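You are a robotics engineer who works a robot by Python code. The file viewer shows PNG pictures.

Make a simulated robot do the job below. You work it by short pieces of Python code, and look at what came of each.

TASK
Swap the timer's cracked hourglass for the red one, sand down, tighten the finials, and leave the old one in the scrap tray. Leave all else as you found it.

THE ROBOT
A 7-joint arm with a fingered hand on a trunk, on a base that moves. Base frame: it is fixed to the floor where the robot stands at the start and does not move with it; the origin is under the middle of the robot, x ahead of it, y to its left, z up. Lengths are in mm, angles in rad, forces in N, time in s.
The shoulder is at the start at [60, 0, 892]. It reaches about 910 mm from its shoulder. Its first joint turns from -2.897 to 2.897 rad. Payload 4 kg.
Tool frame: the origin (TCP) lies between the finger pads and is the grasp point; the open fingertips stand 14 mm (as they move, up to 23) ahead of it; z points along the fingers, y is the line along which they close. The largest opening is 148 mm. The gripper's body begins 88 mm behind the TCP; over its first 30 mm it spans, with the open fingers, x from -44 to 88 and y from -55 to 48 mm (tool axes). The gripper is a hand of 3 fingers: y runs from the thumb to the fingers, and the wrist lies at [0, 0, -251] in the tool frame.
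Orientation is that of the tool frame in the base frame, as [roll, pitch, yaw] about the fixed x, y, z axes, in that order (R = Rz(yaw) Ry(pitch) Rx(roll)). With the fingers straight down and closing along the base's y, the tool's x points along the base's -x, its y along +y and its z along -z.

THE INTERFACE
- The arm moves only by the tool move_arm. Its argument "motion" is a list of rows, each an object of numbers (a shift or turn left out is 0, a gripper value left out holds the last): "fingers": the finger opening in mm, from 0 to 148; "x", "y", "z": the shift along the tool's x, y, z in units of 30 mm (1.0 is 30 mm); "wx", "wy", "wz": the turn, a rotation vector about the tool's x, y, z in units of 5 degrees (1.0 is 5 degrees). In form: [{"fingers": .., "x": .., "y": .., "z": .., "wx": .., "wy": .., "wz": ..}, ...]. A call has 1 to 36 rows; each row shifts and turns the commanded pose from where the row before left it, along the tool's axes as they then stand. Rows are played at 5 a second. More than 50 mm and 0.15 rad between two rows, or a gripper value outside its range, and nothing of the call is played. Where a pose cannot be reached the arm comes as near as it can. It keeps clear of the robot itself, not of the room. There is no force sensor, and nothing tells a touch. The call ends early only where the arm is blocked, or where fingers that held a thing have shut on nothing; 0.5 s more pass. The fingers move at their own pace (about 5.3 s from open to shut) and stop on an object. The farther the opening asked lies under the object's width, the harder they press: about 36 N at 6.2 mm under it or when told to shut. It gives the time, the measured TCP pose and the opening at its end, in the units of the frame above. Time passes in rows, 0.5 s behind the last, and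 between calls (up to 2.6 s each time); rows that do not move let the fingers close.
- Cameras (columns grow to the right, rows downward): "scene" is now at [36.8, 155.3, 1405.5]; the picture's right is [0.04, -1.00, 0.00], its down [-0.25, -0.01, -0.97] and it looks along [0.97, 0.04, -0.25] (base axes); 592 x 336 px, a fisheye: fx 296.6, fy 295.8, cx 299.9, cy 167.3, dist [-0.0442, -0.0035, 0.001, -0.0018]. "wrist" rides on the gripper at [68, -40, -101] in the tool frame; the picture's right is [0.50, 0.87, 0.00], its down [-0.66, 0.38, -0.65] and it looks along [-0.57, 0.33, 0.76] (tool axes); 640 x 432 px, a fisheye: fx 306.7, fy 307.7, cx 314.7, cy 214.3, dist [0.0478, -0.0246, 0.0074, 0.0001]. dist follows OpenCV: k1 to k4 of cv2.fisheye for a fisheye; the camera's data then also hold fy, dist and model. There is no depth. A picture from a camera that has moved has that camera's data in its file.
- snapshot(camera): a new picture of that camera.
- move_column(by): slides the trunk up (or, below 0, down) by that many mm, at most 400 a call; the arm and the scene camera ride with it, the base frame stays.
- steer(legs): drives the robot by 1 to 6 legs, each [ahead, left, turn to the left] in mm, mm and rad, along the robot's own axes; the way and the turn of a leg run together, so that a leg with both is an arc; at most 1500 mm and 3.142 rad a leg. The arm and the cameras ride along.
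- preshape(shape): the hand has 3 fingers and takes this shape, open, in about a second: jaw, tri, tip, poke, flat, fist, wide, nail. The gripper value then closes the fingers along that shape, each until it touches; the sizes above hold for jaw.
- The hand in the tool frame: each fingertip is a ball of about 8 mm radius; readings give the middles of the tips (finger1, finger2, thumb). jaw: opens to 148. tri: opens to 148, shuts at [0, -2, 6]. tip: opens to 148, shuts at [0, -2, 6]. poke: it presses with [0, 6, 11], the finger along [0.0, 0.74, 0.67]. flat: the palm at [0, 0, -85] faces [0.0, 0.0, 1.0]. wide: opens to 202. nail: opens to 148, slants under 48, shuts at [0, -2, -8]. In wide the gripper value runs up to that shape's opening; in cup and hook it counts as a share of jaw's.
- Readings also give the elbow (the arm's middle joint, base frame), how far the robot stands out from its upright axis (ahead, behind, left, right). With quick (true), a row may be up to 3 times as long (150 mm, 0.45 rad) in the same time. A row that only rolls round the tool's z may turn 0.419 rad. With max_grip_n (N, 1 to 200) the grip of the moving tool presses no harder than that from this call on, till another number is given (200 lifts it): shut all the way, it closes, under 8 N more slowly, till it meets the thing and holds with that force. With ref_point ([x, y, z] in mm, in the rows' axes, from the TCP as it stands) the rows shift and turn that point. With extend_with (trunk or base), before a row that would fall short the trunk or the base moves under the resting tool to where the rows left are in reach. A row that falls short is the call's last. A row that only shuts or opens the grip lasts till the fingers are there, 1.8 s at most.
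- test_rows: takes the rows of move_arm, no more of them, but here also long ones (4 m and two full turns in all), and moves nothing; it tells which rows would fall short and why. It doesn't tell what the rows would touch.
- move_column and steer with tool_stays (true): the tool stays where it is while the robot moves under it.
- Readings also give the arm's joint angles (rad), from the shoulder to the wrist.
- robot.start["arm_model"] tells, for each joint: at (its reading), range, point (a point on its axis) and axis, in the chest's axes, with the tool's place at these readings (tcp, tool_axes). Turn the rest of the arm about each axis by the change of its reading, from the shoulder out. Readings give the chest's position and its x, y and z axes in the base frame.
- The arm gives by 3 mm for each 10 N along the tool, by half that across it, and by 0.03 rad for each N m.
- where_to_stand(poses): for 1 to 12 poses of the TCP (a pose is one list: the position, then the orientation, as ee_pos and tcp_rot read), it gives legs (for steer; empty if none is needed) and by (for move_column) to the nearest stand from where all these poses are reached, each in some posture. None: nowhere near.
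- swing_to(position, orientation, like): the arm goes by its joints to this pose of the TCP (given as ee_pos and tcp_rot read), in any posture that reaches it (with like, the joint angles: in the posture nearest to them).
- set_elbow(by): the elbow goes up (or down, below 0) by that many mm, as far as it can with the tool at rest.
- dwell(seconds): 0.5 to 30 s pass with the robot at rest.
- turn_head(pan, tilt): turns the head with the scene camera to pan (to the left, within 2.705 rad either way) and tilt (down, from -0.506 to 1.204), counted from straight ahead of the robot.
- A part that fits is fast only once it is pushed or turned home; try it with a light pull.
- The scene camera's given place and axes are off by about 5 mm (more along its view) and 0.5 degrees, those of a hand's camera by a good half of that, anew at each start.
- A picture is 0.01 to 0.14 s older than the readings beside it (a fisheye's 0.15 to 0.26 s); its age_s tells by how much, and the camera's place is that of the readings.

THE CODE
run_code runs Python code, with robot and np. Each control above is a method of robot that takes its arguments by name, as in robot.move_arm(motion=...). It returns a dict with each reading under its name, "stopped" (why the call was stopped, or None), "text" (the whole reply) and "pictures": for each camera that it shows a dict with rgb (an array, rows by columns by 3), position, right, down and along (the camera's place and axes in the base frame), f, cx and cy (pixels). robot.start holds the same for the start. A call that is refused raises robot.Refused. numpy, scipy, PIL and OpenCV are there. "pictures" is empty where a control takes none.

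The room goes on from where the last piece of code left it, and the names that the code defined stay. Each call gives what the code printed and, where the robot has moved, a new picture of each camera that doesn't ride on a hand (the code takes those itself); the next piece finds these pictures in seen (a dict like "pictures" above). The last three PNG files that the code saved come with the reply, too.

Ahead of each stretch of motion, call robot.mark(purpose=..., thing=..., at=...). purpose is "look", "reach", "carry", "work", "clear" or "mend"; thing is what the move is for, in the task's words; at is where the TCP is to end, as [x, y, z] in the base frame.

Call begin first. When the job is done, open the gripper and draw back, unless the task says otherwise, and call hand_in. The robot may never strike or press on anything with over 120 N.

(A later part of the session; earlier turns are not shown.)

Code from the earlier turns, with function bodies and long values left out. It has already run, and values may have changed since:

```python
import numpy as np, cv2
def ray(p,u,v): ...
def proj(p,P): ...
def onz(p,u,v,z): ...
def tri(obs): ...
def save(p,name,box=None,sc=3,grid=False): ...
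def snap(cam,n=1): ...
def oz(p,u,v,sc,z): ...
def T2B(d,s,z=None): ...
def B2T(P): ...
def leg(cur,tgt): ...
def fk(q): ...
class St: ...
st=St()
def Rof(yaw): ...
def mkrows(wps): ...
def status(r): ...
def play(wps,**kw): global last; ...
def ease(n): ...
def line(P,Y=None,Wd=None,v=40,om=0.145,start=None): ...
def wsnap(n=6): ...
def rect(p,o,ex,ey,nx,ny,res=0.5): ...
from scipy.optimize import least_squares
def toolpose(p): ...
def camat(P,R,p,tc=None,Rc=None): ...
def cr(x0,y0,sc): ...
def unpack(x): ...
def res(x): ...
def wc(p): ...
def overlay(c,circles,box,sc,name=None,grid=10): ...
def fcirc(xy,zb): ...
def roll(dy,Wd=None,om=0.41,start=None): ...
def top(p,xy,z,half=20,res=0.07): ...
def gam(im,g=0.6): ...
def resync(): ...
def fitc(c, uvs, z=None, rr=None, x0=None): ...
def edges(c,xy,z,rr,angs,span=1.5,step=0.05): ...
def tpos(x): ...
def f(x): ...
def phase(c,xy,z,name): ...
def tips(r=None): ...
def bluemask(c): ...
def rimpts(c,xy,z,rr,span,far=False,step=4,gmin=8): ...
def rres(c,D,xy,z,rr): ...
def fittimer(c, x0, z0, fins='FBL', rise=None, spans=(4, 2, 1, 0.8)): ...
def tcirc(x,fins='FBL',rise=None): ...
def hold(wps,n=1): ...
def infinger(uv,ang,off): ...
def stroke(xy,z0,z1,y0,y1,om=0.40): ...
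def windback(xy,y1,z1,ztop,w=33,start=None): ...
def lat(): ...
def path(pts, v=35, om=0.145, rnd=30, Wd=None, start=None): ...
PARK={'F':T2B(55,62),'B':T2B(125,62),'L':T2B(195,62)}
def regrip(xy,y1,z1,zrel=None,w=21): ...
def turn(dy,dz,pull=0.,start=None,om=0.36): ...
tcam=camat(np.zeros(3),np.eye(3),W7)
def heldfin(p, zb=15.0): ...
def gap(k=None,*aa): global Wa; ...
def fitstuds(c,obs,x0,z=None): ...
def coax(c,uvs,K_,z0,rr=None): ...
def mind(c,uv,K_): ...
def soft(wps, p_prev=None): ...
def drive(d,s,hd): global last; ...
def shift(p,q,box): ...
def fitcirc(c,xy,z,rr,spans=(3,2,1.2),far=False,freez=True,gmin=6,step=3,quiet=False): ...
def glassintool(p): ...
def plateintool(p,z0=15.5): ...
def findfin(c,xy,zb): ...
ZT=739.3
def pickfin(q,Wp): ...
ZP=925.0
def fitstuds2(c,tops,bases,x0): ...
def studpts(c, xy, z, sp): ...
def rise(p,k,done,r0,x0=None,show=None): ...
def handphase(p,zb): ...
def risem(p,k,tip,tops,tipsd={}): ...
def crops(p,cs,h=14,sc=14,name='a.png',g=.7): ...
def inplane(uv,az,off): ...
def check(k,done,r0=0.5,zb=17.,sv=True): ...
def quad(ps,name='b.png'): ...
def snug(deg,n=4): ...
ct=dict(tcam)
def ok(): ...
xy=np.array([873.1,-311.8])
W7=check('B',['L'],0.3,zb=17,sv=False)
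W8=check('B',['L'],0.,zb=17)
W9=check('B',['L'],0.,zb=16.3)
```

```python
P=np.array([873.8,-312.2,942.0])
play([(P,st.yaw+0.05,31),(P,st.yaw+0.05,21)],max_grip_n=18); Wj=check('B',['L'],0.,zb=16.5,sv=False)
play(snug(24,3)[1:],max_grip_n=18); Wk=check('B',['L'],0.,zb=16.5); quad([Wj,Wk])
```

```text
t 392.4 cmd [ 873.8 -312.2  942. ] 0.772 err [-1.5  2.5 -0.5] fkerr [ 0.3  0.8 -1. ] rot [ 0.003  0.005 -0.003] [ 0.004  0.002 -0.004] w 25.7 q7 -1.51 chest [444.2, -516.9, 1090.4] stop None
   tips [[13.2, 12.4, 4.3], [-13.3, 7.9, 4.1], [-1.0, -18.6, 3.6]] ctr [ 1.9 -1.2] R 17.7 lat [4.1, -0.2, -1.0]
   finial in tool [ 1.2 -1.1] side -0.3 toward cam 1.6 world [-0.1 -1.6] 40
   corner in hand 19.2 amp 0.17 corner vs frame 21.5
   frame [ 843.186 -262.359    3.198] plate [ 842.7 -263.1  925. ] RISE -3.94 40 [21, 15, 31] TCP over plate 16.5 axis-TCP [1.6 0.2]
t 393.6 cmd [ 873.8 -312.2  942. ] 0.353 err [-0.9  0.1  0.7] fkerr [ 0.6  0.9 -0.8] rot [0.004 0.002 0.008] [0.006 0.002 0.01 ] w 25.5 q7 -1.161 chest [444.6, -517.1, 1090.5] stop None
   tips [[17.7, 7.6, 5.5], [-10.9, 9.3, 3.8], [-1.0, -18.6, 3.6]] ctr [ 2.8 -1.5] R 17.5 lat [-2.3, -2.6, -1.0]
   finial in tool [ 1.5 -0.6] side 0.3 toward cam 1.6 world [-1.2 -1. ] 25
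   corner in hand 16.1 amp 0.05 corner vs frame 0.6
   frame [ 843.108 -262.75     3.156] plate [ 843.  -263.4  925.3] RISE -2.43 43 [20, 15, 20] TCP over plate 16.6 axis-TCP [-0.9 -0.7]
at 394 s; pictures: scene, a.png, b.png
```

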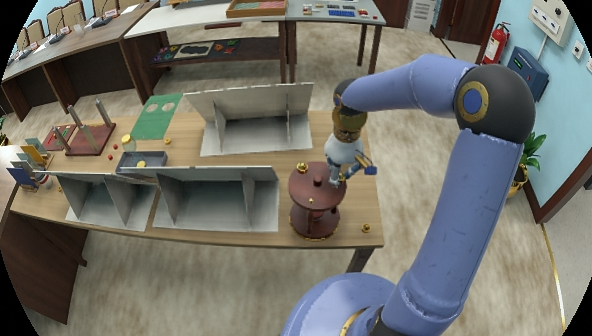

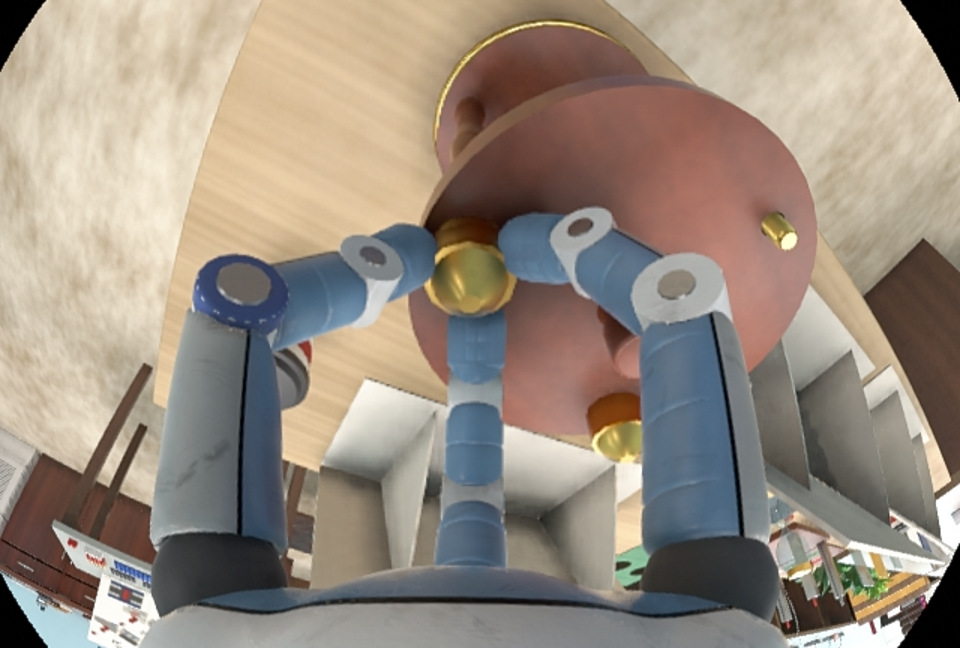

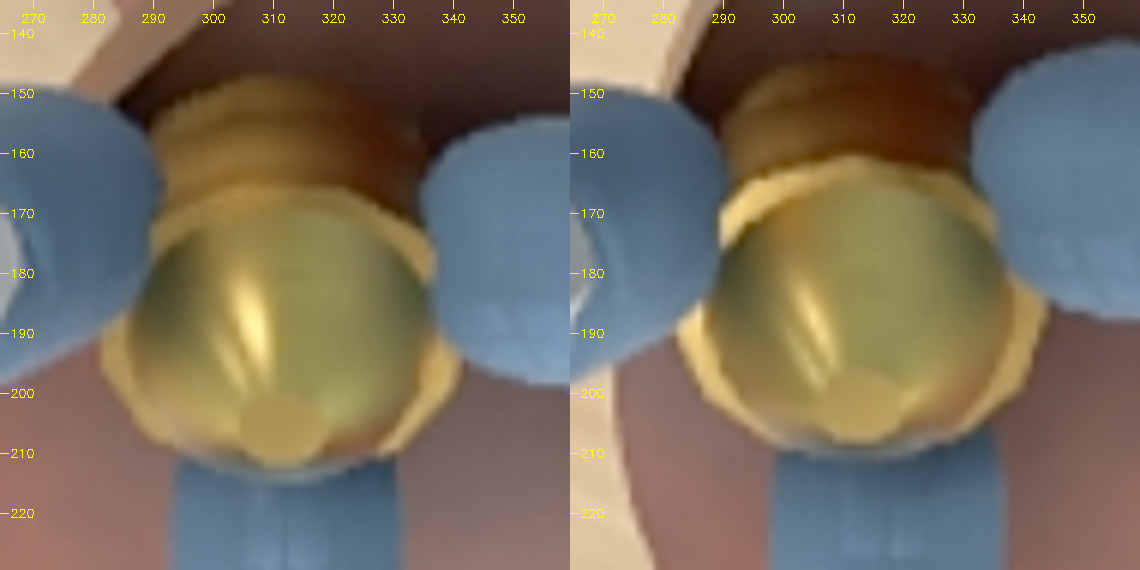

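```python
def handphase2(p,zb,tip,ang):
    c=dict(tcam);c['rgb']=p['rgb'];q=onz(c,*tip,zb-24.7)[:2]
    for sp in (1.2,0.9,0.7):
        D=rimpts(c,q,zb-14.8,12.8,sp,step=4,gmin=6)
        q=least_squares(lambda q:rres(c,D,q,zb-14.8,12.8),q,loss='cauchy',f_scale=sp/4).x
    m=bluemask(c);E=[]
    for z,an in ((zb-14.8,np.arange(0,360,2.)),(zb,np.arange(-75,15,2.))):
        e=edges(c,q,z,12.8,np.radians(an),span=0.9);e=e[(e[:,2]>4)&(~m[e[:,4].round().astype(int),e[:,3].round().astype(int)])];E.append(e)
    A=lambda t,j:np.stack([t*0+(j==0),np.cos(t)*(j==0),np.sin(t)*(j==0),np.cos(2*t)*(j==0),np.sin(2*t)*(j==0),t*0+(j==1),np.sin(t+0.52)*(j==1),np.cos(12*t),np.sin(12*t)],1)
    AA=np.vstack([A(E[j][:,0],j) for j in (0,1)]);b=np.r_[E[0][:,1],E[1][:,1]]
    k=least_squares(lambda k:AA@k-b,[12.8,0,0,0,0,12.8,0,0,0],loss='cauchy',f_scale=0.1).x
    ph=np.degrees(np.arctan2(k[8],k[7]))/12%30
    print('q',q.round(1),'tipq',onz(c,*tip,zb-24.7)[:2].round(1),'in hand',ph.round(1),'amp',np.hypot(k[7],k[8]).round(2),'vs frame',((np.degrees(p['cmd'][1]+np.pi-ang)-ph)%30).round(1))
handphase2(W8,16,(311.3,211.3),3.2);handphase2(W9,16.6,(308,205),3.206);handphase2(Wj,16.5,(311.5,206),3.198);handphase2(Wk,16.6,(312.3,202.3),3.156)
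for p in (W7,W9,Wj,Wk): print(toolpose(p)[0].round(1))
c=wc(Wk); q_=dict(c); q_['rgb']=gam(c['rgb'],.7)
x=np.array([843.1,-263,3.156]); t=tpos(x)
overlay(q_,fcirc(t['B'],925.3)+fcirc(t['L'],925.3)+[(t['F'],936.4,3.25),(x[:2],925.3,74.7)],(260,0,560,320),3.5,'b.png',20)
```

```text
q [-0.9  0.1] tipq [-0.7  0. ] in hand 27.2 amp 0.11 vs frame 4.8
q [ 0.9 -2.4] tipq [ 1.  -2.5] in hand 14.9 amp 0.17 vs frame 22.8
q [ 1.2 -1.1] tipq [ 1.3 -1. ] in hand 19.1 amp 0.17 vs frame 21.9
q [ 3.1 -1.6] tipq [ 3.  -1.7] in hand 27.6 amp 0.17 vs frame 21.8
[ 871.9 -311.2  942. ]
[ 871.6 -310.1  942.1]
[ 873.4 -311.1  941.5]
[ 873.7 -311.9  942. ]
at 394 s; pictures: b.png
```

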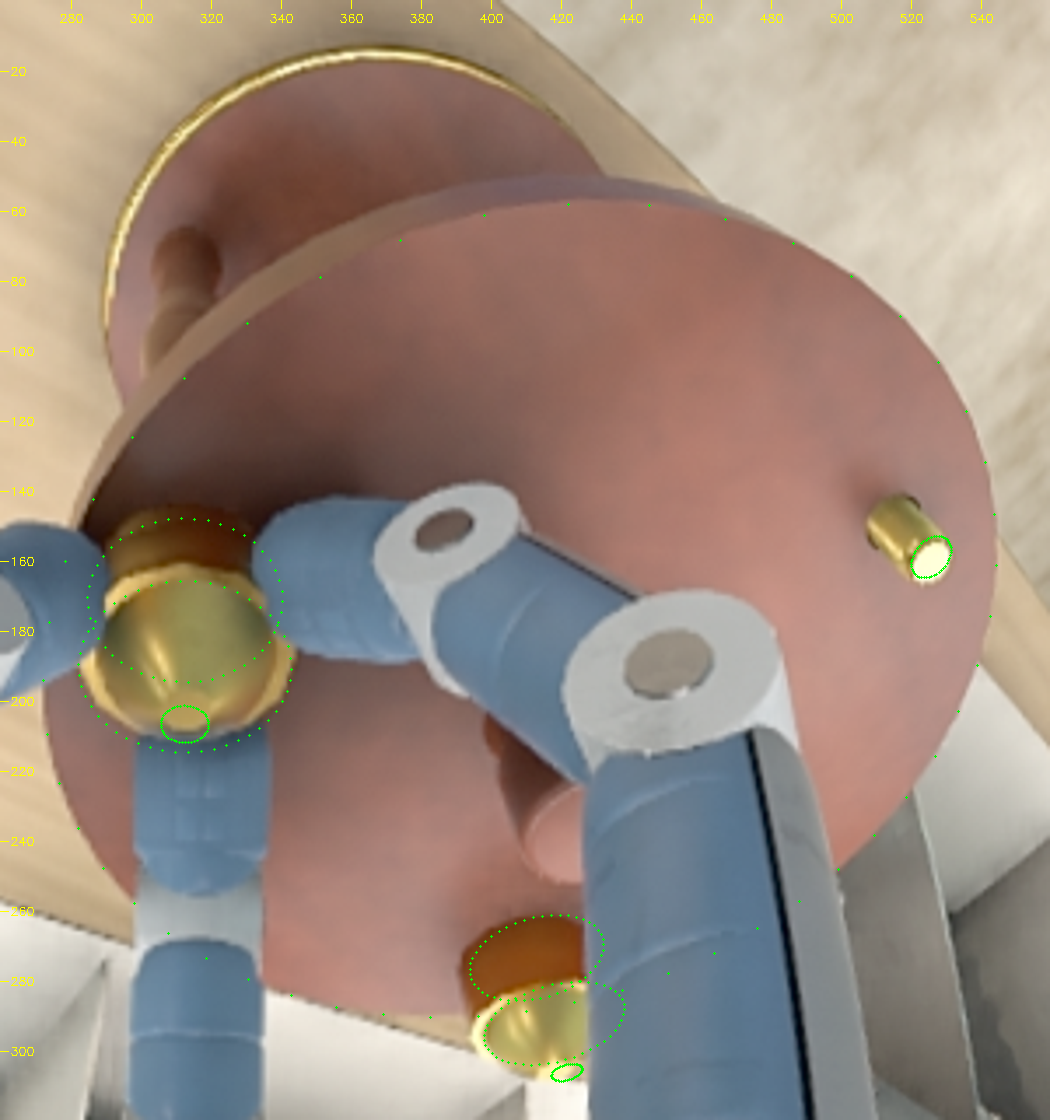

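```python
FR=np.array([842.5,-263.2,3.16]); SX=tpos(FR)
robot.mark(purpose='clear',thing='finial',at=[873,-312,975])
play([(st.p+[-1,-1,0],st.yaw,35)],max_grip_n=7)
Wr=wsnap(6); rise(Wr,'B',['L'],0.,show=(260,0,560,320))
PF=np.r_[PARK['F'][:2],782]
robot.mark(purpose='reach',thing='finial',at=list(np.r_[PARK['F'][:2],754.]))
wp=path([(np.r_[st.p[:2],985],st.yaw+0.1),(np.array(T2B(58,68,985)),0.8),(PF,1.1)],v=38,rnd=25)
print(len(wp)); print(np.array([w[0] for w in wp]).round(0))
play(wp)
W=wsnap(8); q=findfin(wc(W),PARK['F'],ZT); print(q); save(W,'a.png',sc=1.5)
```

```text
t 394.2 cmd [ 872.8 -313.2  942. ] 0.353 err [-1.1 -0.7  1.1] fkerr [-0.1  0.2  1.2] rot [0.004 0.003 0.005] [0.003 0.002 0.004] w 27.3 q7 -1.159 chest [444.4, -516.6, 1091.7] stop None
   frame [ 842.379 -263.819    3.148] plate [ 842.1 -264.7  925.5] RISE -2.54 48 [23, 15, 24] TCP over plate 17.3 axis-TCP [-0.7 -0.5]
10
[[ 873. -313.  961.]
 [ 869. -334.  985.]
 [ 863. -370.  985.]
 [ 856. -406.  982.]
 [ 854. -418.  949.]
 [ 854. -419.  912.]
 [ 854. -420.  875.]
 [ 854. -421.  838.]
 [ 854. -423.  801.]
 [ 853. -423.  782.]]
t 396.9 cmd [ 853.5 -423.2  782. ] 1.1 err [-2.3  2.1 -0.6] fkerr [-1.3  0.9 -1.2] rot [ 0.002 -0.    -0.001] [0.003 0.001 0.003] w 36.0 q7 -1.73 chest [444.2, -516.6, 1091.8] stop None
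   finial at [ 852.9 -422.5] 83
[ 852.89313451 -422.47081993]
at 397 s; pictures: scene, b.png, a.png
```

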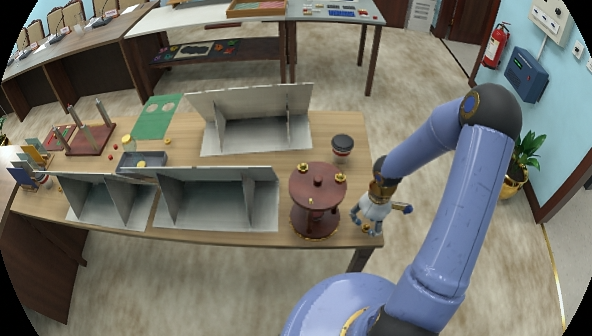

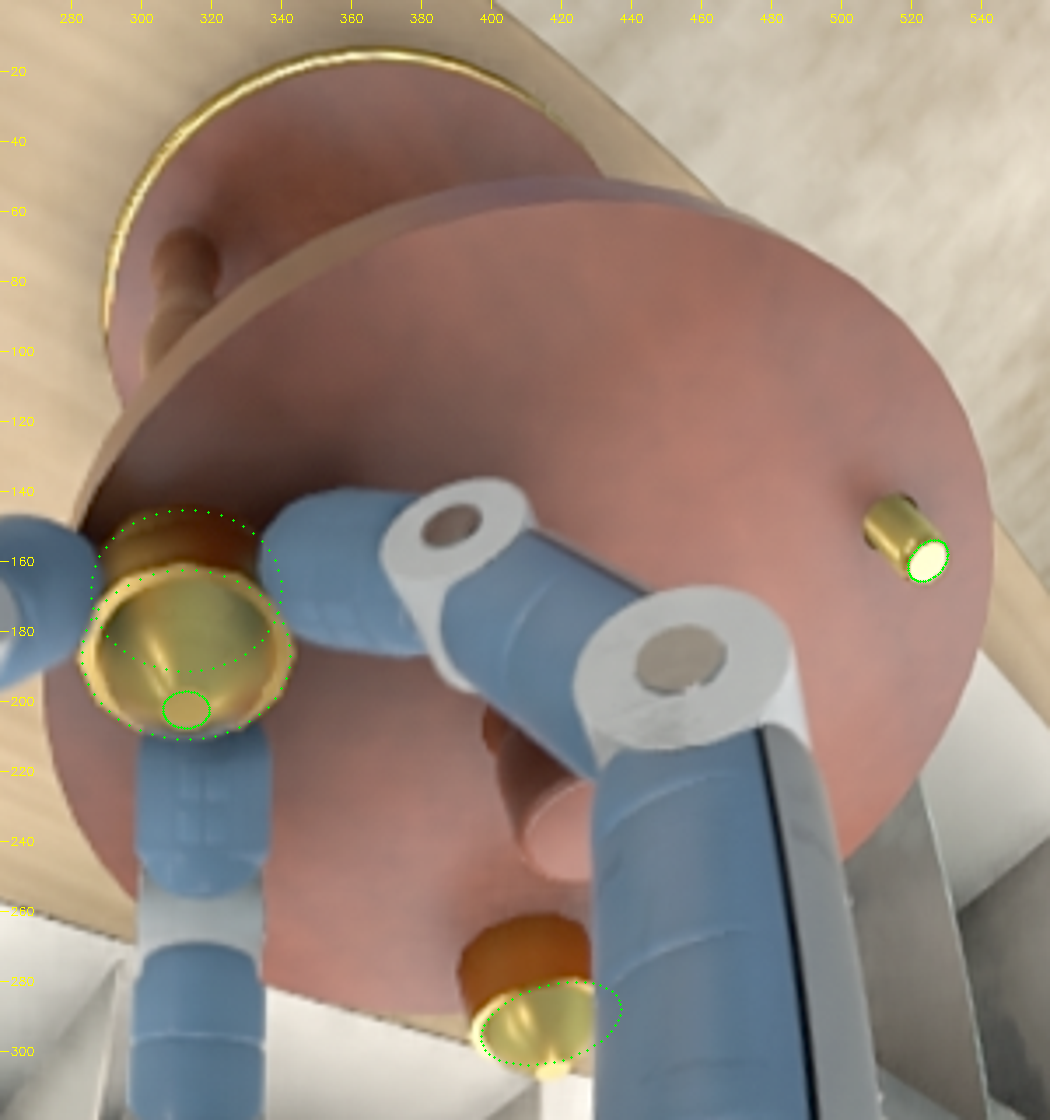

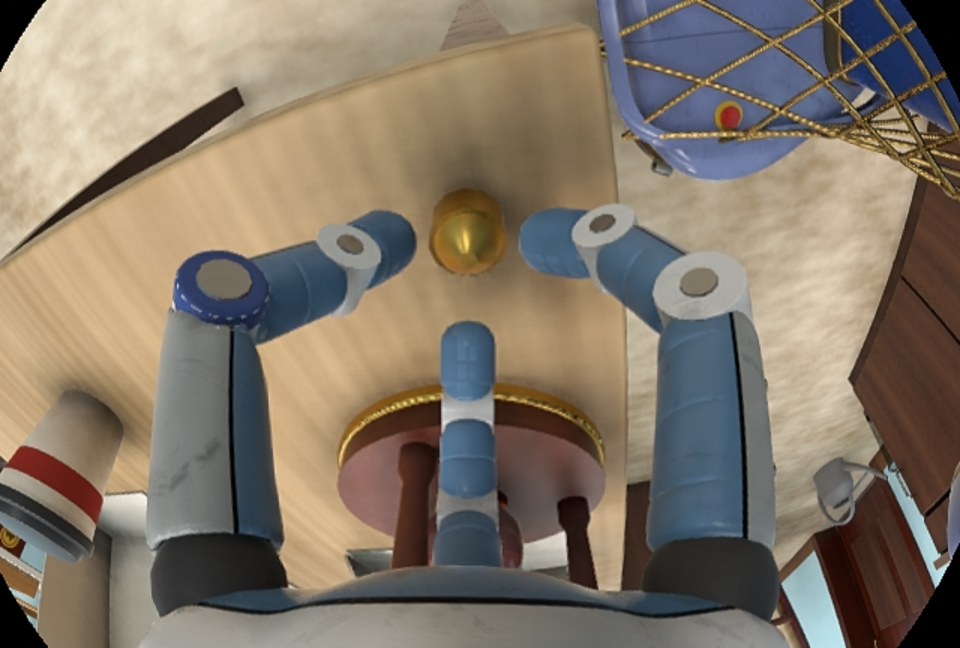

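```python
err=toolpose(W)[0]-st.p; print(err)
P=np.r_[q-0.8*err[:2],754.8]
play(soft(line(P,v=12))+[(P,st.yaw,21)],max_grip_n=7);tips();assert last['width']>21.5
zb=toolpose(wsnap(1))[0][2]-ZT; print('zb',zb)
FR=np.array([842.3,-263.8,3.15]); SX=tpos(FR)
tg=SX['F']+[1.0,0.0]
robot.mark(purpose='carry',thing='finial',at=[tg[0],tg[1],944.])
wp=soft(path([(np.r_[P[:2],900],1.55),(np.r_[P[:2],988],1.9),(np.r_[tg,988],2.53),(np.r_[tg,968],2.6)],v=36,rnd=25))
print(len(wp)); play(wp)
W=wsnap(8); hq=heldfin(W,zb); save(gam(W['rgb'],.8),'a.png',sc=2); xp=fitcirc(wc(W),FR[:2],ZP,74.7,spans=(5,2,1),far=True)
c=wc(W); print({k:(proj(c,np.r_[v,ZP]).round(1),proj(c,np.r_[v,ZP+24.7]).round(1)) for k,v in SX.items()})
save(gam(W['rgb'],.6),'b.png',(285,125,340,175),14,5)
```

```text
[-1.20721214  0.98367662 -0.58432633]
t 398.9 cmd [ 853.9 -423.3  754.8] 1.1 err [-0.3  0.3 -0.5] fkerr [ 0.  -0.5  0.4] rot [-0.    -0.001 -0.001] [ 0.002 -0.001  0.001] w 24.8 q7 -1.674 chest [444.3, -516.6, 1091.8] stop None
   tips [[15.4, 9.0, 4.4], [-15.9, 8.7, 5.0], [-0.4, -18.0, 4.4]] ctr [-0.2 -0. ] R 18.0 lat [0.1, 0.4, -0.4]
zb 15.46995818516973
15
t 402.2 cmd [ 785.3 -264.3  968. ] 2.6 err [-0.6 -1.3  0.3] fkerr [-0.4 -1.2  0.5] rot [-0.001 -0.001  0.005] [-0.003  0.001  0.002] w 24.7 q7 -2.831 chest [444.3, -516.7, 1091.3] stop None
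   finial in tool [ 0.7 -0.3] side 0.1 toward cam 0.7 world [ 0.7 -0.1] 33
circle [ 842.58 -263.87  925.08] 54 0.07
{'F': (array([311. , 148.2]), array([310.6, 173.6])), 'B': (array([421.3, -21.4]), array([441.8, -21.9])), 'L': (array([191.4, -13.7]), array([168.7, -12.3]))}
at 402 s; pictures: scene, a.png, b.png
```

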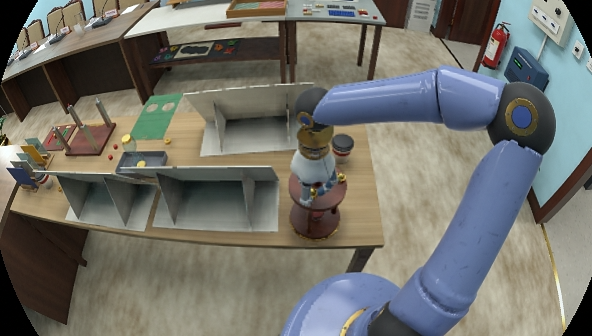

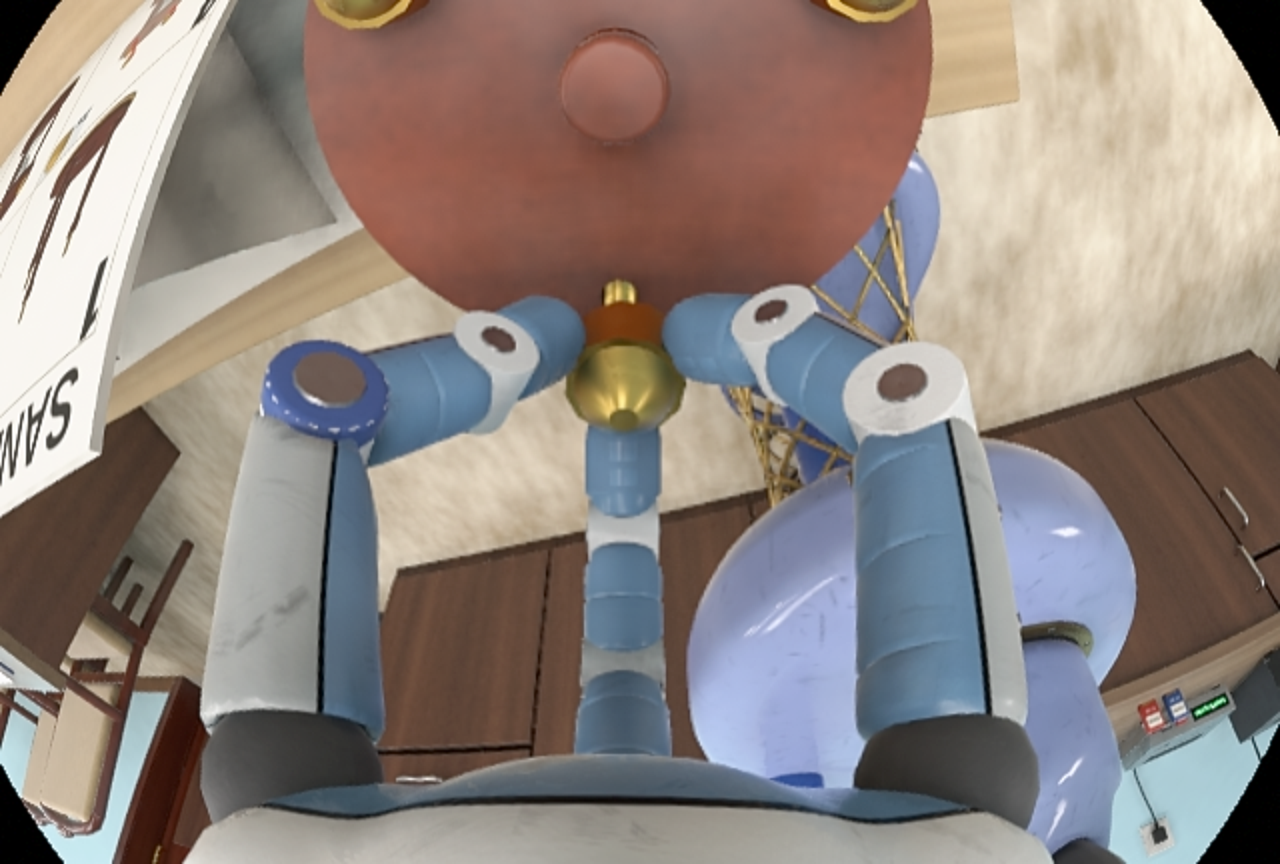

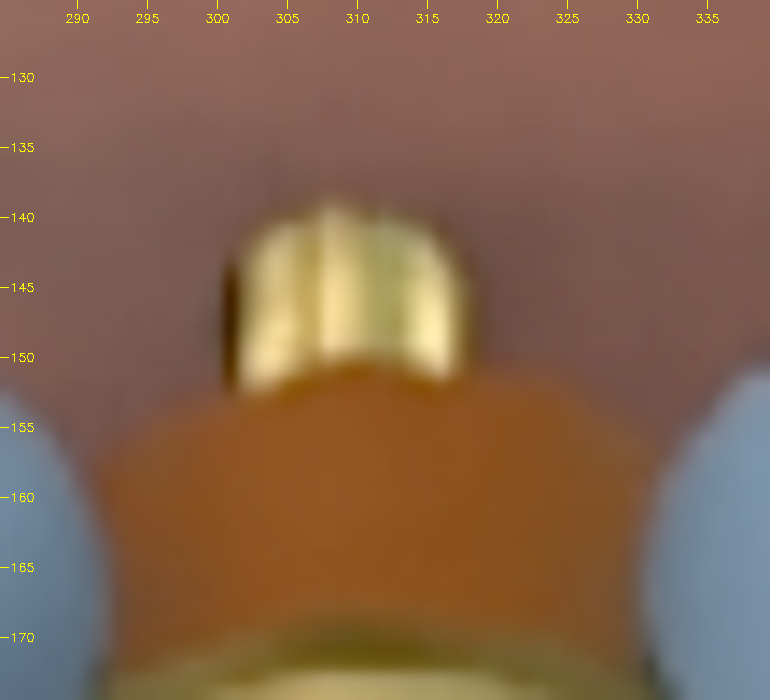

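```python
tp=toolpose(W)[0]; print(tp)
for z in (925.1,925.6):
  for v in (139.3,140):
    a=onz(c,309.4,v,z); d=np.array(c['position'])[:2]-a[:2]; d/=np.linalg.norm(d); s=a[:2]-3.3*d
    print(z,s.round(2), 'stud - finial',(s-tp[:2]-(Rof(st.yaw)@np.r_[hq,0])[:2]).round(2),'dist to plate centre',np.linalg.norm(s-xp[:2]).round(2))
for zb_ in (14.5,15.5,16.2): print(zb_, onz(ct,312,149.8,zb_)[:2]-12.7*np.array([.866,-.5]), onz(ct,312,209,zb_-24.7)[:2])
cr=wc(Wr)
pF=onz(cr,524.3,159.8,925.5+11.1)[:2];pB=onz(cr,312.7,202.3,925.5+24.7)[:2];pL=onz(cr,417,306,925.5+24.7)[:2]
print(pF,pB,pL,np.linalg.norm(pF-pB),np.linalg.norm(pF-pL),np.linalg.norm(pL-pB),(pF+pB+pL)/3)
```

```text
[ 784.9657324  -265.12569274  968.25602916]
925.1 [ 786.4  -263.43] stud - finial [0.71 1.76] dist to plate centre 56.19
925.1 [ 785.99 -263.42] stud - finial [0.3  1.77] dist to plate centre 56.6
925.6 [ 786.65 -263.44] stud - finial [0.96 1.75] dist to plate centre 55.93
925.6 [ 786.24 -263.43] stud - finial [0.55 1.76] dist to plate centre 56.34
14.5 [ 1.27013128 -0.86308682] [ 1.5440713  -0.92699522]
15.5 [ 0.787994   -0.59374675] [ 0.81526747 -0.5166416 ]
16.2 [ 0.4504979  -0.40520871] [ 0.30510479 -0.22939407]
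[ 784.59370782 -264.3772969 ] [ 870.35246308 -315.50222656] [ 872.73635019 -215.15807271] 99.84148705074278 100.95373907672837 100.37246699057864 [ 842.56084037 -265.01253206]
at 402 s; pictures: none, as the robot has not moved
```

```python
FR=np.array([843.0,-264.3,3.125]); SX=tpos(FR); print(SX)
xy=np.array([785.5,-262.8])
play([(np.r_[xy,z],2.6,None) for z in (964,958.5,954,951,948.3,946.3,945.2,944.9)],max_grip_n=7); tips()
W=wsnap(6); hq=heldfin(W,zb); xp=fitcirc(wc(W),FR[:2],ZP,74.7,spans=(5,2,1),far=True); print('over plate',toolpose(W)[0][2]-xp[2],toolpose(W)[0]); save(gam(W['rgb'],.8),'a.png',sc=1.5); crops(W,[(313,211)],name='b.png')
```

```text
{'F': array([ 785.00798399, -263.33767025]), 'B': array([ 871.162606  , -315.00372396]), 'L': array([ 872.82941002, -214.55860579])}
t 403.8 cmd [ 785.5 -262.8  944.9] 2.6 err [-0.8  0.7  2.5] fkerr [-1.3  0.3  1.5] rot [-0.001 -0.001  0.005] [-0.003  0.001  0.002] w 24.3 q7 -2.789 chest [443.9, -516.7, 1091.4] stop None
   tips [[15.6, 10.3, 5.1], [-15.2, 9.6, 4.7], [-0.4, -16.8, 4.9]] ctr [0.4 1. ] R 17.8 lat [1.1, -0.7, -0.4]
   finial in tool [0.4 0.5] side 0.6 toward cam 0.1 world [ 0.1 -0.6] 39
circle [ 842.49 -263.71  925.37] 47 0.06
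over plate 20.873533147530907 [ 784.7946998  -262.45334921  946.24158717]
at 404 s; pictures: scene, a.png, b.png
```

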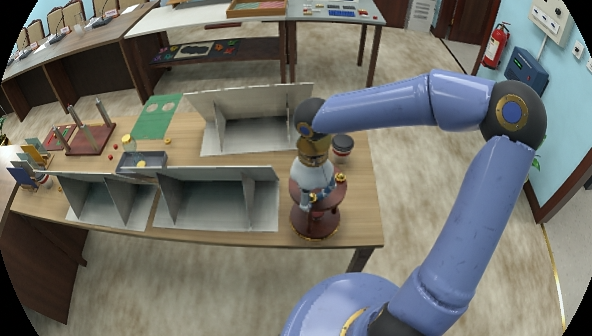

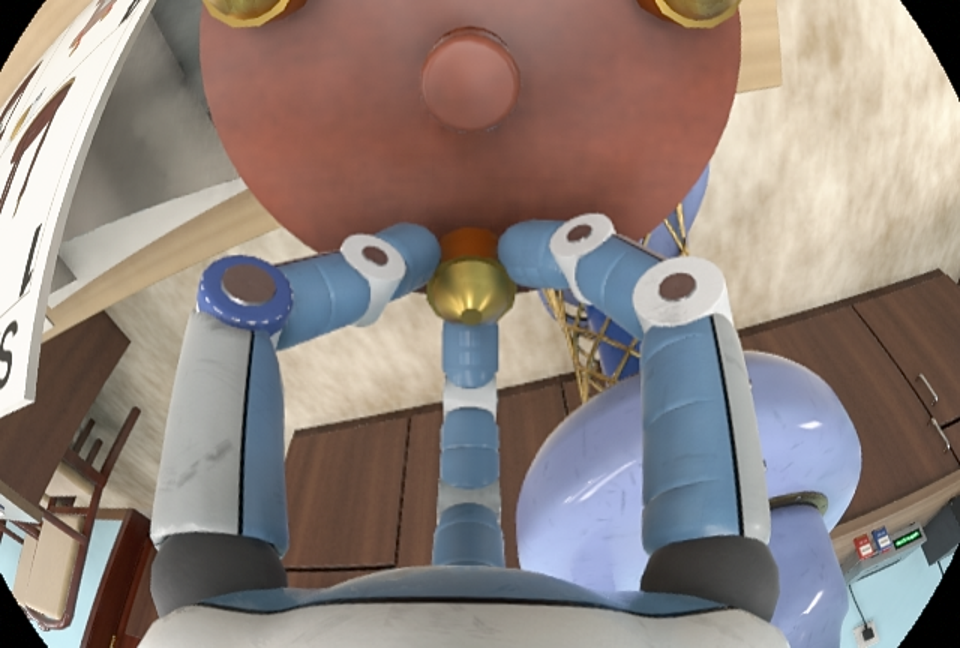

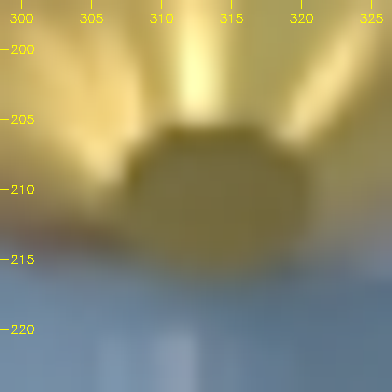

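```python
xy=np.array([785.7,-263.3])
robot.mark(purpose='work',thing='finial',at=[785.7,-263.3,943.])
play(turn(-6.25,-1.3,start=(np.r_[xy,st.p[2]],st.yaw)),max_grip_n=7); ok()
W1=wsnap(4); heldfin(W1,15.5); xp=fitcirc(wc(W1),FR[:2],ZP,74.7,spans=(5,2,1),far=True); ov=toolpose(W1)[0][2]-xp[2]; print('over plate',ov); assert ov<20.4
play(regrip(xy,2.65,944.5,944.2,w=21),max_grip_n=7); W2=check('F',['L','B'],4.2,zb=15)
```

```text
t 408.2 cmd [ 785.7 -263.3  943.6] -3.65 err [-1.9  0.6  1.5] fkerr [-1.   1.   1.8] rot [ 0.004  0.002 -0.005] [ 0.004  0.001 -0.004] w 24.9 q7 2.775 chest [444.1, -516.4, 1091.7] stop None
   tips [[15.1, 9.9, 5.7], [-16.0, 9.2, 4.7], [0.5, -17.9, 4.9]] ctr [-0.2  0.2] R 18.1 lat [1.0, 0.0, 0.5]
   finial in tool [-0.2  0.2] side 0.1 toward cam -0.3 world [-0.3 -0.1] 44
circle [ 842.2  -264.32  925.39] 50 0.07
over plate 19.3161315371176
t 414.1 cmd [ 785.7 -263.3  944.5] 2.65 err [-1.5  0.3  0.3] fkerr [-0.9  0.3  0.5] rot [-0.003 -0.003 -0.001] [-0.003 -0.003 -0.   ] w 24.9 q7 -2.864 chest [444.2, -516.6, 1091.7] stop None
   tips [[16.2, 9.1, 5.3], [-17.0, 10.4, 4.8], [0.1, -19.5, 5.3]] ctr [-0.8 -0.2] R 19.4 lat [-0.2, -0.5, 0.1]
   finial in tool [-0.4  0.1] side -0.1 toward cam -0.4 world [-0.4  0.1] 44
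   corner in hand 24.2 amp 0.19 corner vs frame 8.6
   frame [ 842.047 -263.886    3.125] plate [ 841.8 -263.5  925.3] RISE 3.5 45 [23, 20, 12] TCP over plate 19.5 axis-TCP [-0.8  0.2]
at 414 s; pictures: scene, a.png
```

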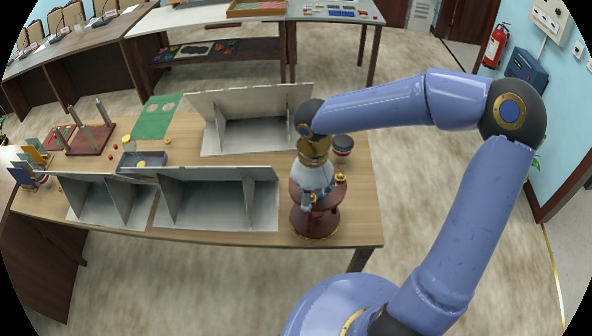

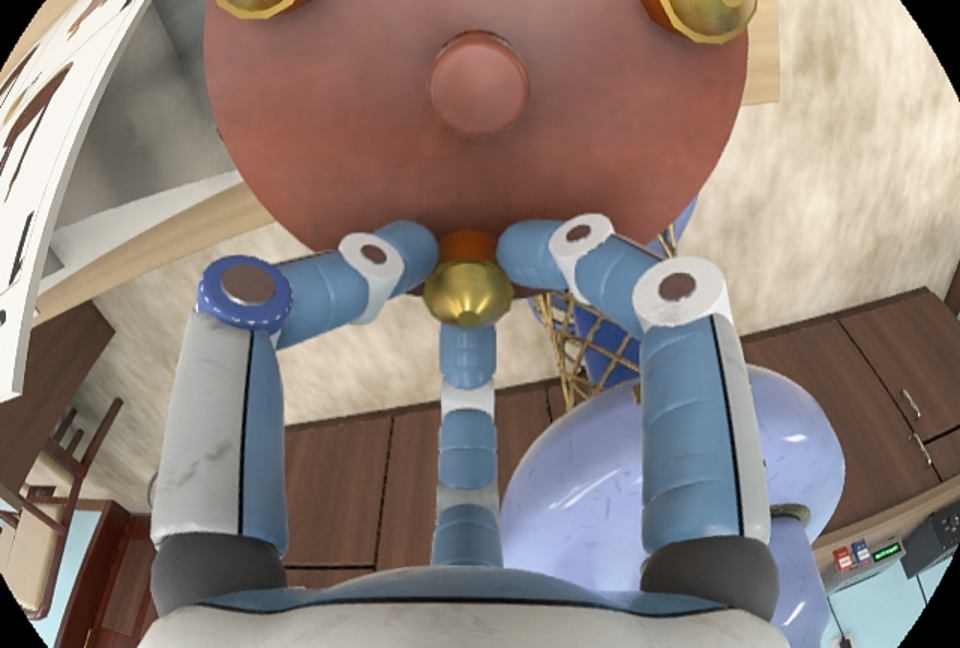

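```python
play(turn(-6.3,-1.1),max_grip_n=7); ok()
play(regrip(xy,2.65,943.8,943.5,w=21),max_grip_n=7); W3=check('F',['L','B'],2.5,zb=16); ok()
xp=fitcirc(wc(W3),FR[:2],ZP,74.7,spans=(5,2,1),far=True); assert np.linalg.norm(xp[:2]-[842,-263.7])<2 and 17<toolpose(W3)[0][2]-xp[2]<20.5
play(turn(-6.3,-1.0,om=0.32),max_grip_n=7); ok()
play(regrip(xy,2.65,943.2,942.9,w=21),max_grip_n=7); W4=check('F',['L','B'],1.2,zb=16.5)
```

```text
t 418.6 cmd [ 785.7 -263.3  943.4] -3.65 err [-1.9  1.2  0.5] fkerr [-0.7 -0.5  1.2] rot [-0.005 -0.001  0.001] [-0.005 -0.001  0.002] w 23.3 q7 2.766 chest [444.4, -517.7, 1093.2] stop None
   tips [[16.2, 9.1, 5.3], [-15.7, 10.4, 4.8], [0.5, -18.3, 5.1]] ctr [-0.1  0.3] R 18.6 lat [-0.2, -1.2, 0.5]
t 424.9 cmd [ 785.7 -263.3  943.8] 2.65 err [-1.6  0.8 -0.1] fkerr [ 0.1 -0.8  0.5] rot [ 0.002  0.    -0.001] [ 0.002 -0.001 -0.002] w 25.4 q7 -2.857 chest [444.5, -517.8, 1093.2] stop None
   tips [[16.2, 9.1, 5.3], [-16.5, 10.1, 4.8], [-0.5, -19.1, 4.6]] ctr [-0.4 -0.1] R 19.0 lat [-0.2, -0.5, -0.5]
   finial in tool [-1.4  0.6] side -0.2 toward cam -1.5 world [-1.5  0.1] 51
   corner in hand 22.0 amp 0.16 corner vs frame 10.7
   frame [ 842.222 -264.064    3.125] plate [ 842.1 -263.8  926.5] RISE 2.14 45 [23, 20, 12] TCP over plate 17.4 axis-TCP [-1.   0.2]
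   tips [[16.2, 9.1, 5.3], [-16.5, 10.1, 4.8], [-0.5, -19.1, 4.6]] ctr [-0.4 -0.1] R 19.0 lat [-0.2, -0.5, -0.5]
circle [ 842.09 -263.76  926.49] 50 0.06
t 429.8 cmd [ 785.7 -263.3  942.8] -3.65 err [-1.6 -0.3 -2. ] fkerr [-1.  -1.8 -0. ] rot [0.    0.003 0.001] [-0.001  0.003  0.001] w 25.0 q7 2.751 chest [444.6, -517.7, 1093.0] stop None
   tips [[16.2, 9.1, 5.3], [-17.0, 10.1, 5.4], [-0.5, -19.1, 4.6]] ctr [-0.7  0.1] R 19.2 lat [-0.2, -0.2, -0.5]
t 435.9 cmd [ 785.7 -263.3  943.2] 2.65 err [-0.7  0.2 -1.2] fkerr [-0.4 -1.   0.2] rot [-0.001  0.001  0.001] [-0.003  0.003  0.   ] w 23.8 q7 -2.859 chest [444.6, -517.8, 1092.8] stop None
   tips [[16.2, 9.1, 5.3], [-17.0, 9.7, 5.8], [-0.5, -18.0, 4.7]] ctr [-0.6  0.7] R 18.7 lat [-0.2, 0.1, -0.5]
   finial in tool [-2.   0.6] side -0.5 toward cam -2.0 world [-2.   0.4] 50
   corner in hand 18.6 amp 0.15 corner vs frame 14.2
   frame [ 841.81  -264.073    3.127] plate [ 841.7 -263.7  925.9] RISE 1.01 50 [23, 20, 13] TCP over plate 17.0 axis-TCP [-1.5  0.4]
at 436 s; pictures: scene, a.png
```

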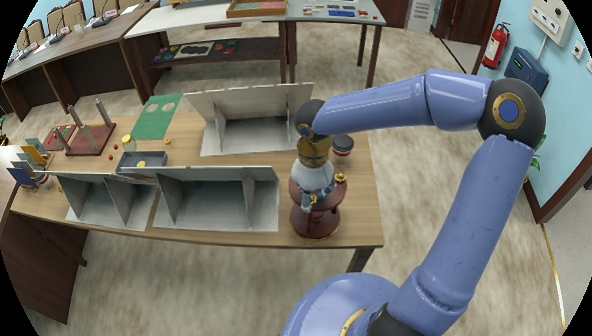

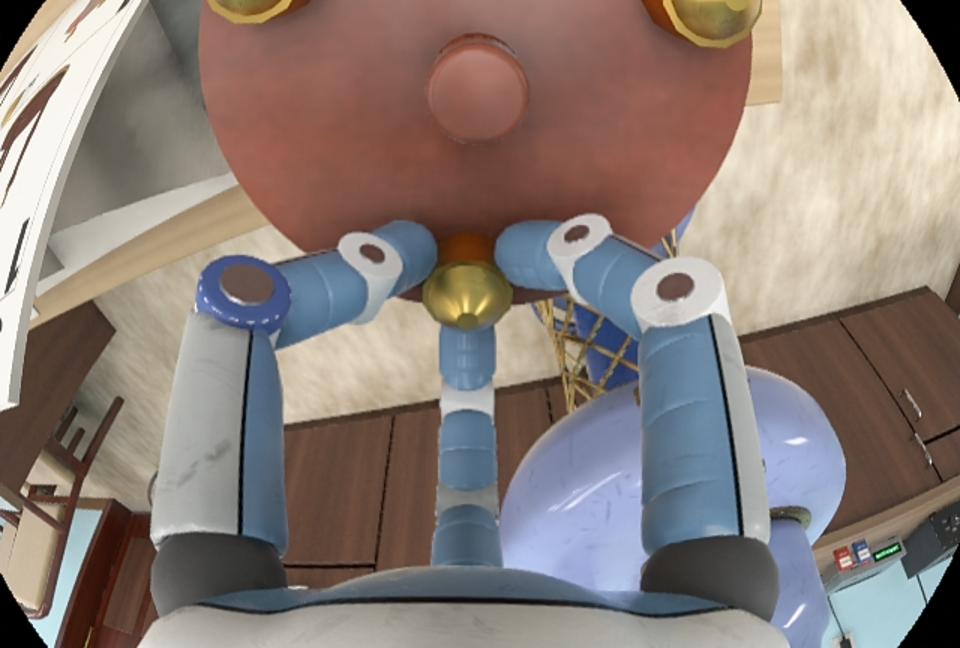

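```python
FR=np.array([842.0,-264.0,3.126]); SX=tpos(FR)
xy=np.array([784.9,-263.0])
play(turn(-np.radians(255),-0.3,start=(np.r_[xy,st.p[2]],st.yaw),om=0.32),max_grip_n=7); W5=check('F',['L','B'],0.6,zb=16.5)
```

```text
t 439.5 cmd [ 784.9 -263.   942.9] -1.801 err [-1.7  0.  -0.8] fkerr [-0.7 -1.4  0.1] rot [-0.003  0.001  0.001] [-0.002  0.002 -0.001] w 25.3 q7 1.018 chest [444.6, -517.6, 1092.8] stop None
   tips [[16.2, 9.1, 5.3], [-17.6, 8.6, 5.0], [0.1, -18.7, 4.5]] ctr [-0.6  0.3] R 19.0 lat [-0.2, 1.4, 0.1]
   finial in tool [-1.3  0.2] side -0.5 toward cam -1.2 world [-0.1 -1.3] 45
   corner in hand 17.4 amp 0.16 corner vs frame 0.3
   frame [ 841.997 -266.414    3.114] plate [ 841.5 -265.6  925.9] RISE 0.3 62 [23, 21, 34] TCP over plate 16.7 axis-TCP [-0.1 -1.3]
at 440 s; pictures: scene, a.png
```

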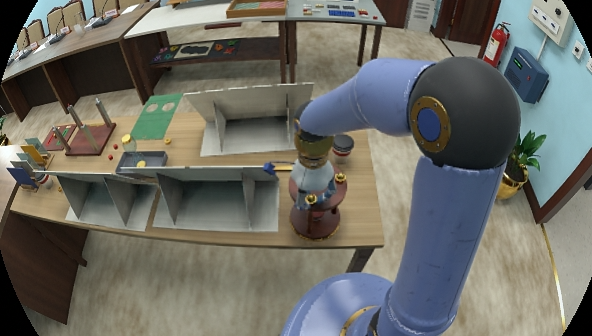

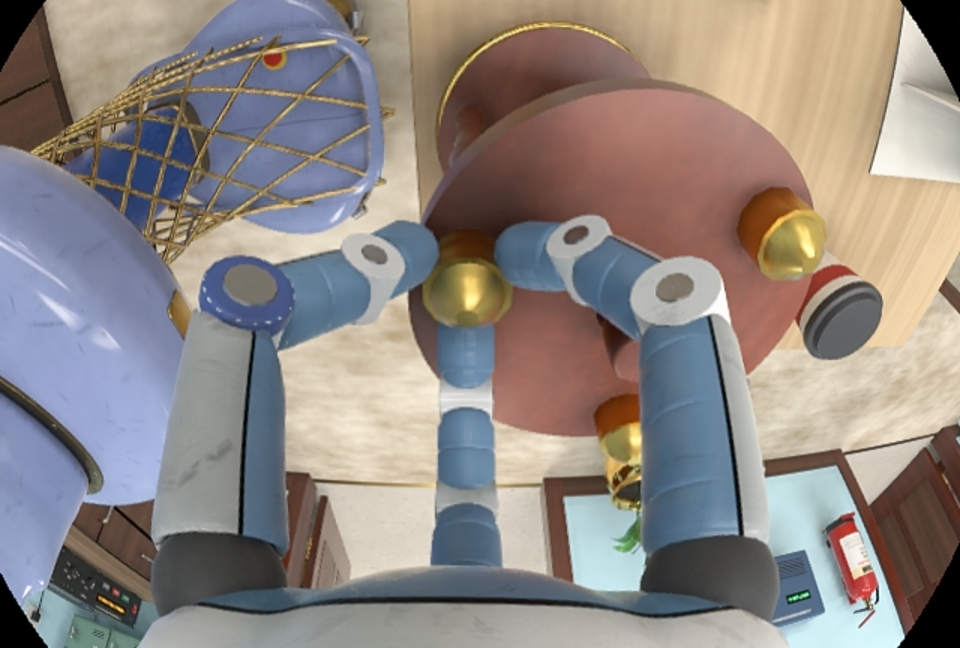

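```python
xy=np.array([784.9,-263.5])
play(turn(-np.radians(105),0.1,start=(np.r_[xy,st.p[2]],st.yaw),om=0.27),max_grip_n=7); W6=check('F',['L','B'],0.2,zb=16.8)
```

```text
t 441.7 cmd [ 784.9 -263.5  943. ] -3.633 err [ 0.9 -0.7 -1.6] fkerr [ 0.5 -1.   0.1] rot [ 0.003  0.003 -0.004] [ 0.001  0.002 -0.002] w 23.7 q7 2.742 chest [444.5, -517.5, 1092.9] stop None
   tips [[15.1, 7.6, 5.1], [-17.6, 8.6, 5.0], [0.0, -17.5, 5.1]] ctr [-1.5  0.5] R 18.0 lat [-1.0, 1.4, -0.0]
   finial in tool [-1.4 -0.1] side -0.8 toward cam -1.2 world [-1.2  0.7] 46
   corner in hand 13.7 amp 0.2 corner vs frame 19.0
   frame [ 842.288 -265.834    3.099] plate [ 842.2 -265.5  926. ] RISE -0.34 45 [22, 22, 9] TCP over plate 16.5 axis-TCP [-1.   0.7]
at 442 s; pictures: scene, a.png
```

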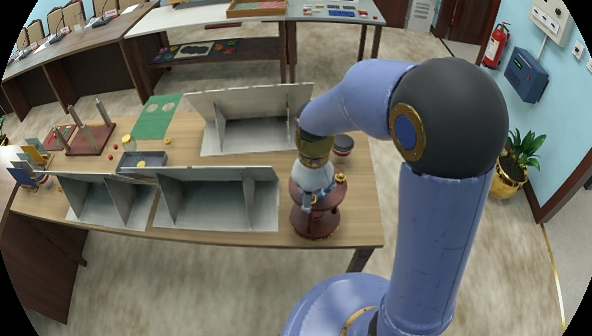

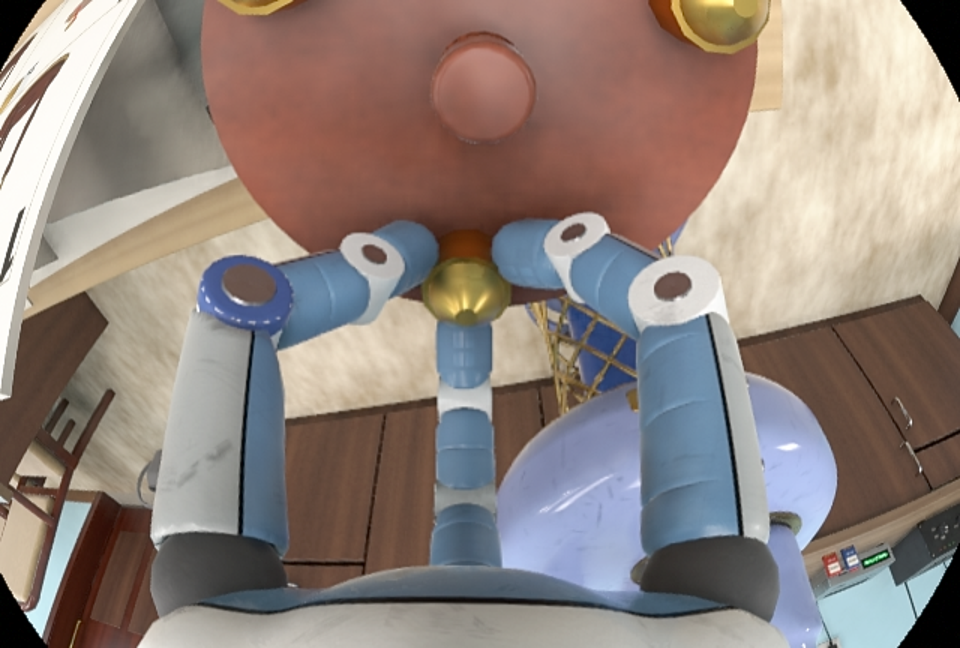

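```python
xy=np.array([784.6,-263.1])
play(regrip(xy,0.55,942.9,942.9,w=21),max_grip_n=14); W7=check('F',['L','B'],0.,zb=16.8,sv=False)
play(turn(-np.radians(70),-0.1,om=0.24),max_grip_n=14); W8=check('F',['L','B'],0.,zb=16.8); quad([W7,W8])
```

```text
t 446.7 cmd [ 784.6 -263.1  942.9] 0.55 err [-1.1 -0.2 -0.8] fkerr [-1.6 -0.5 -0.5] rot [ 0.002 -0.002 -0.001] [ 0.     0.001 -0.002] w 21.2 q7 -1.145 chest [443.7, -516.8, 1091.5] stop None
   tips [[17.0, 9.9, 5.8], [-17.0, 10.2, 6.3], [1.0, -18.9, 5.3]] ctr [-0.1  0.5] R 19.5 lat [0.1, -0.3, 1.0]
   finial in tool [-0.7 -0.1] side -0.4 toward cam -0.6 world [0.6 0.3] 51
   corner in hand 12.3 amp 0.16 corner vs frame 20.1
   frame [ 842.236 -264.143    3.125] plate [ 841.9 -263.9  925.7] RISE 0.2 71 [23, 32, 33] TCP over plate 16.8 axis-TCP [0.5 0.1]
t 448.6 cmd [ 784.6 -263.1  942.8] -0.672 err [-0.9 -2.  -0.7] fkerr [-2.  -0.4 -0.4] rot [ 0.001 -0.002 -0.002] [-0.001 -0.002 -0.   ] w 21.7 q7 -0.037 chest [443.9, -516.9, 1091.5] stop None
   tips [[16.5, 8.8, 6.0], [-17.3, 7.8, 6.1], [1.0, -18.9, 5.3]] ctr [-0.2 -0.1] R 18.9 lat [-0.6, 1.9, 1.0]
   finial in tool [-1.3  0.8] side 0.0 toward cam -1.5 world [ 1.5 -0.2] 51
   corner in hand 20.8 amp 0.16 corner vs frame 1.6
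   frame [ 842.237 -265.02     3.123] plate [ 842.1 -264.8  925.9] RISE 0.69 70 [25, 35, 31] TCP over plate 16.6 axis-TCP [ 0.6 -0.1]
at 449 s; pictures: scene, a.png, b.png
```

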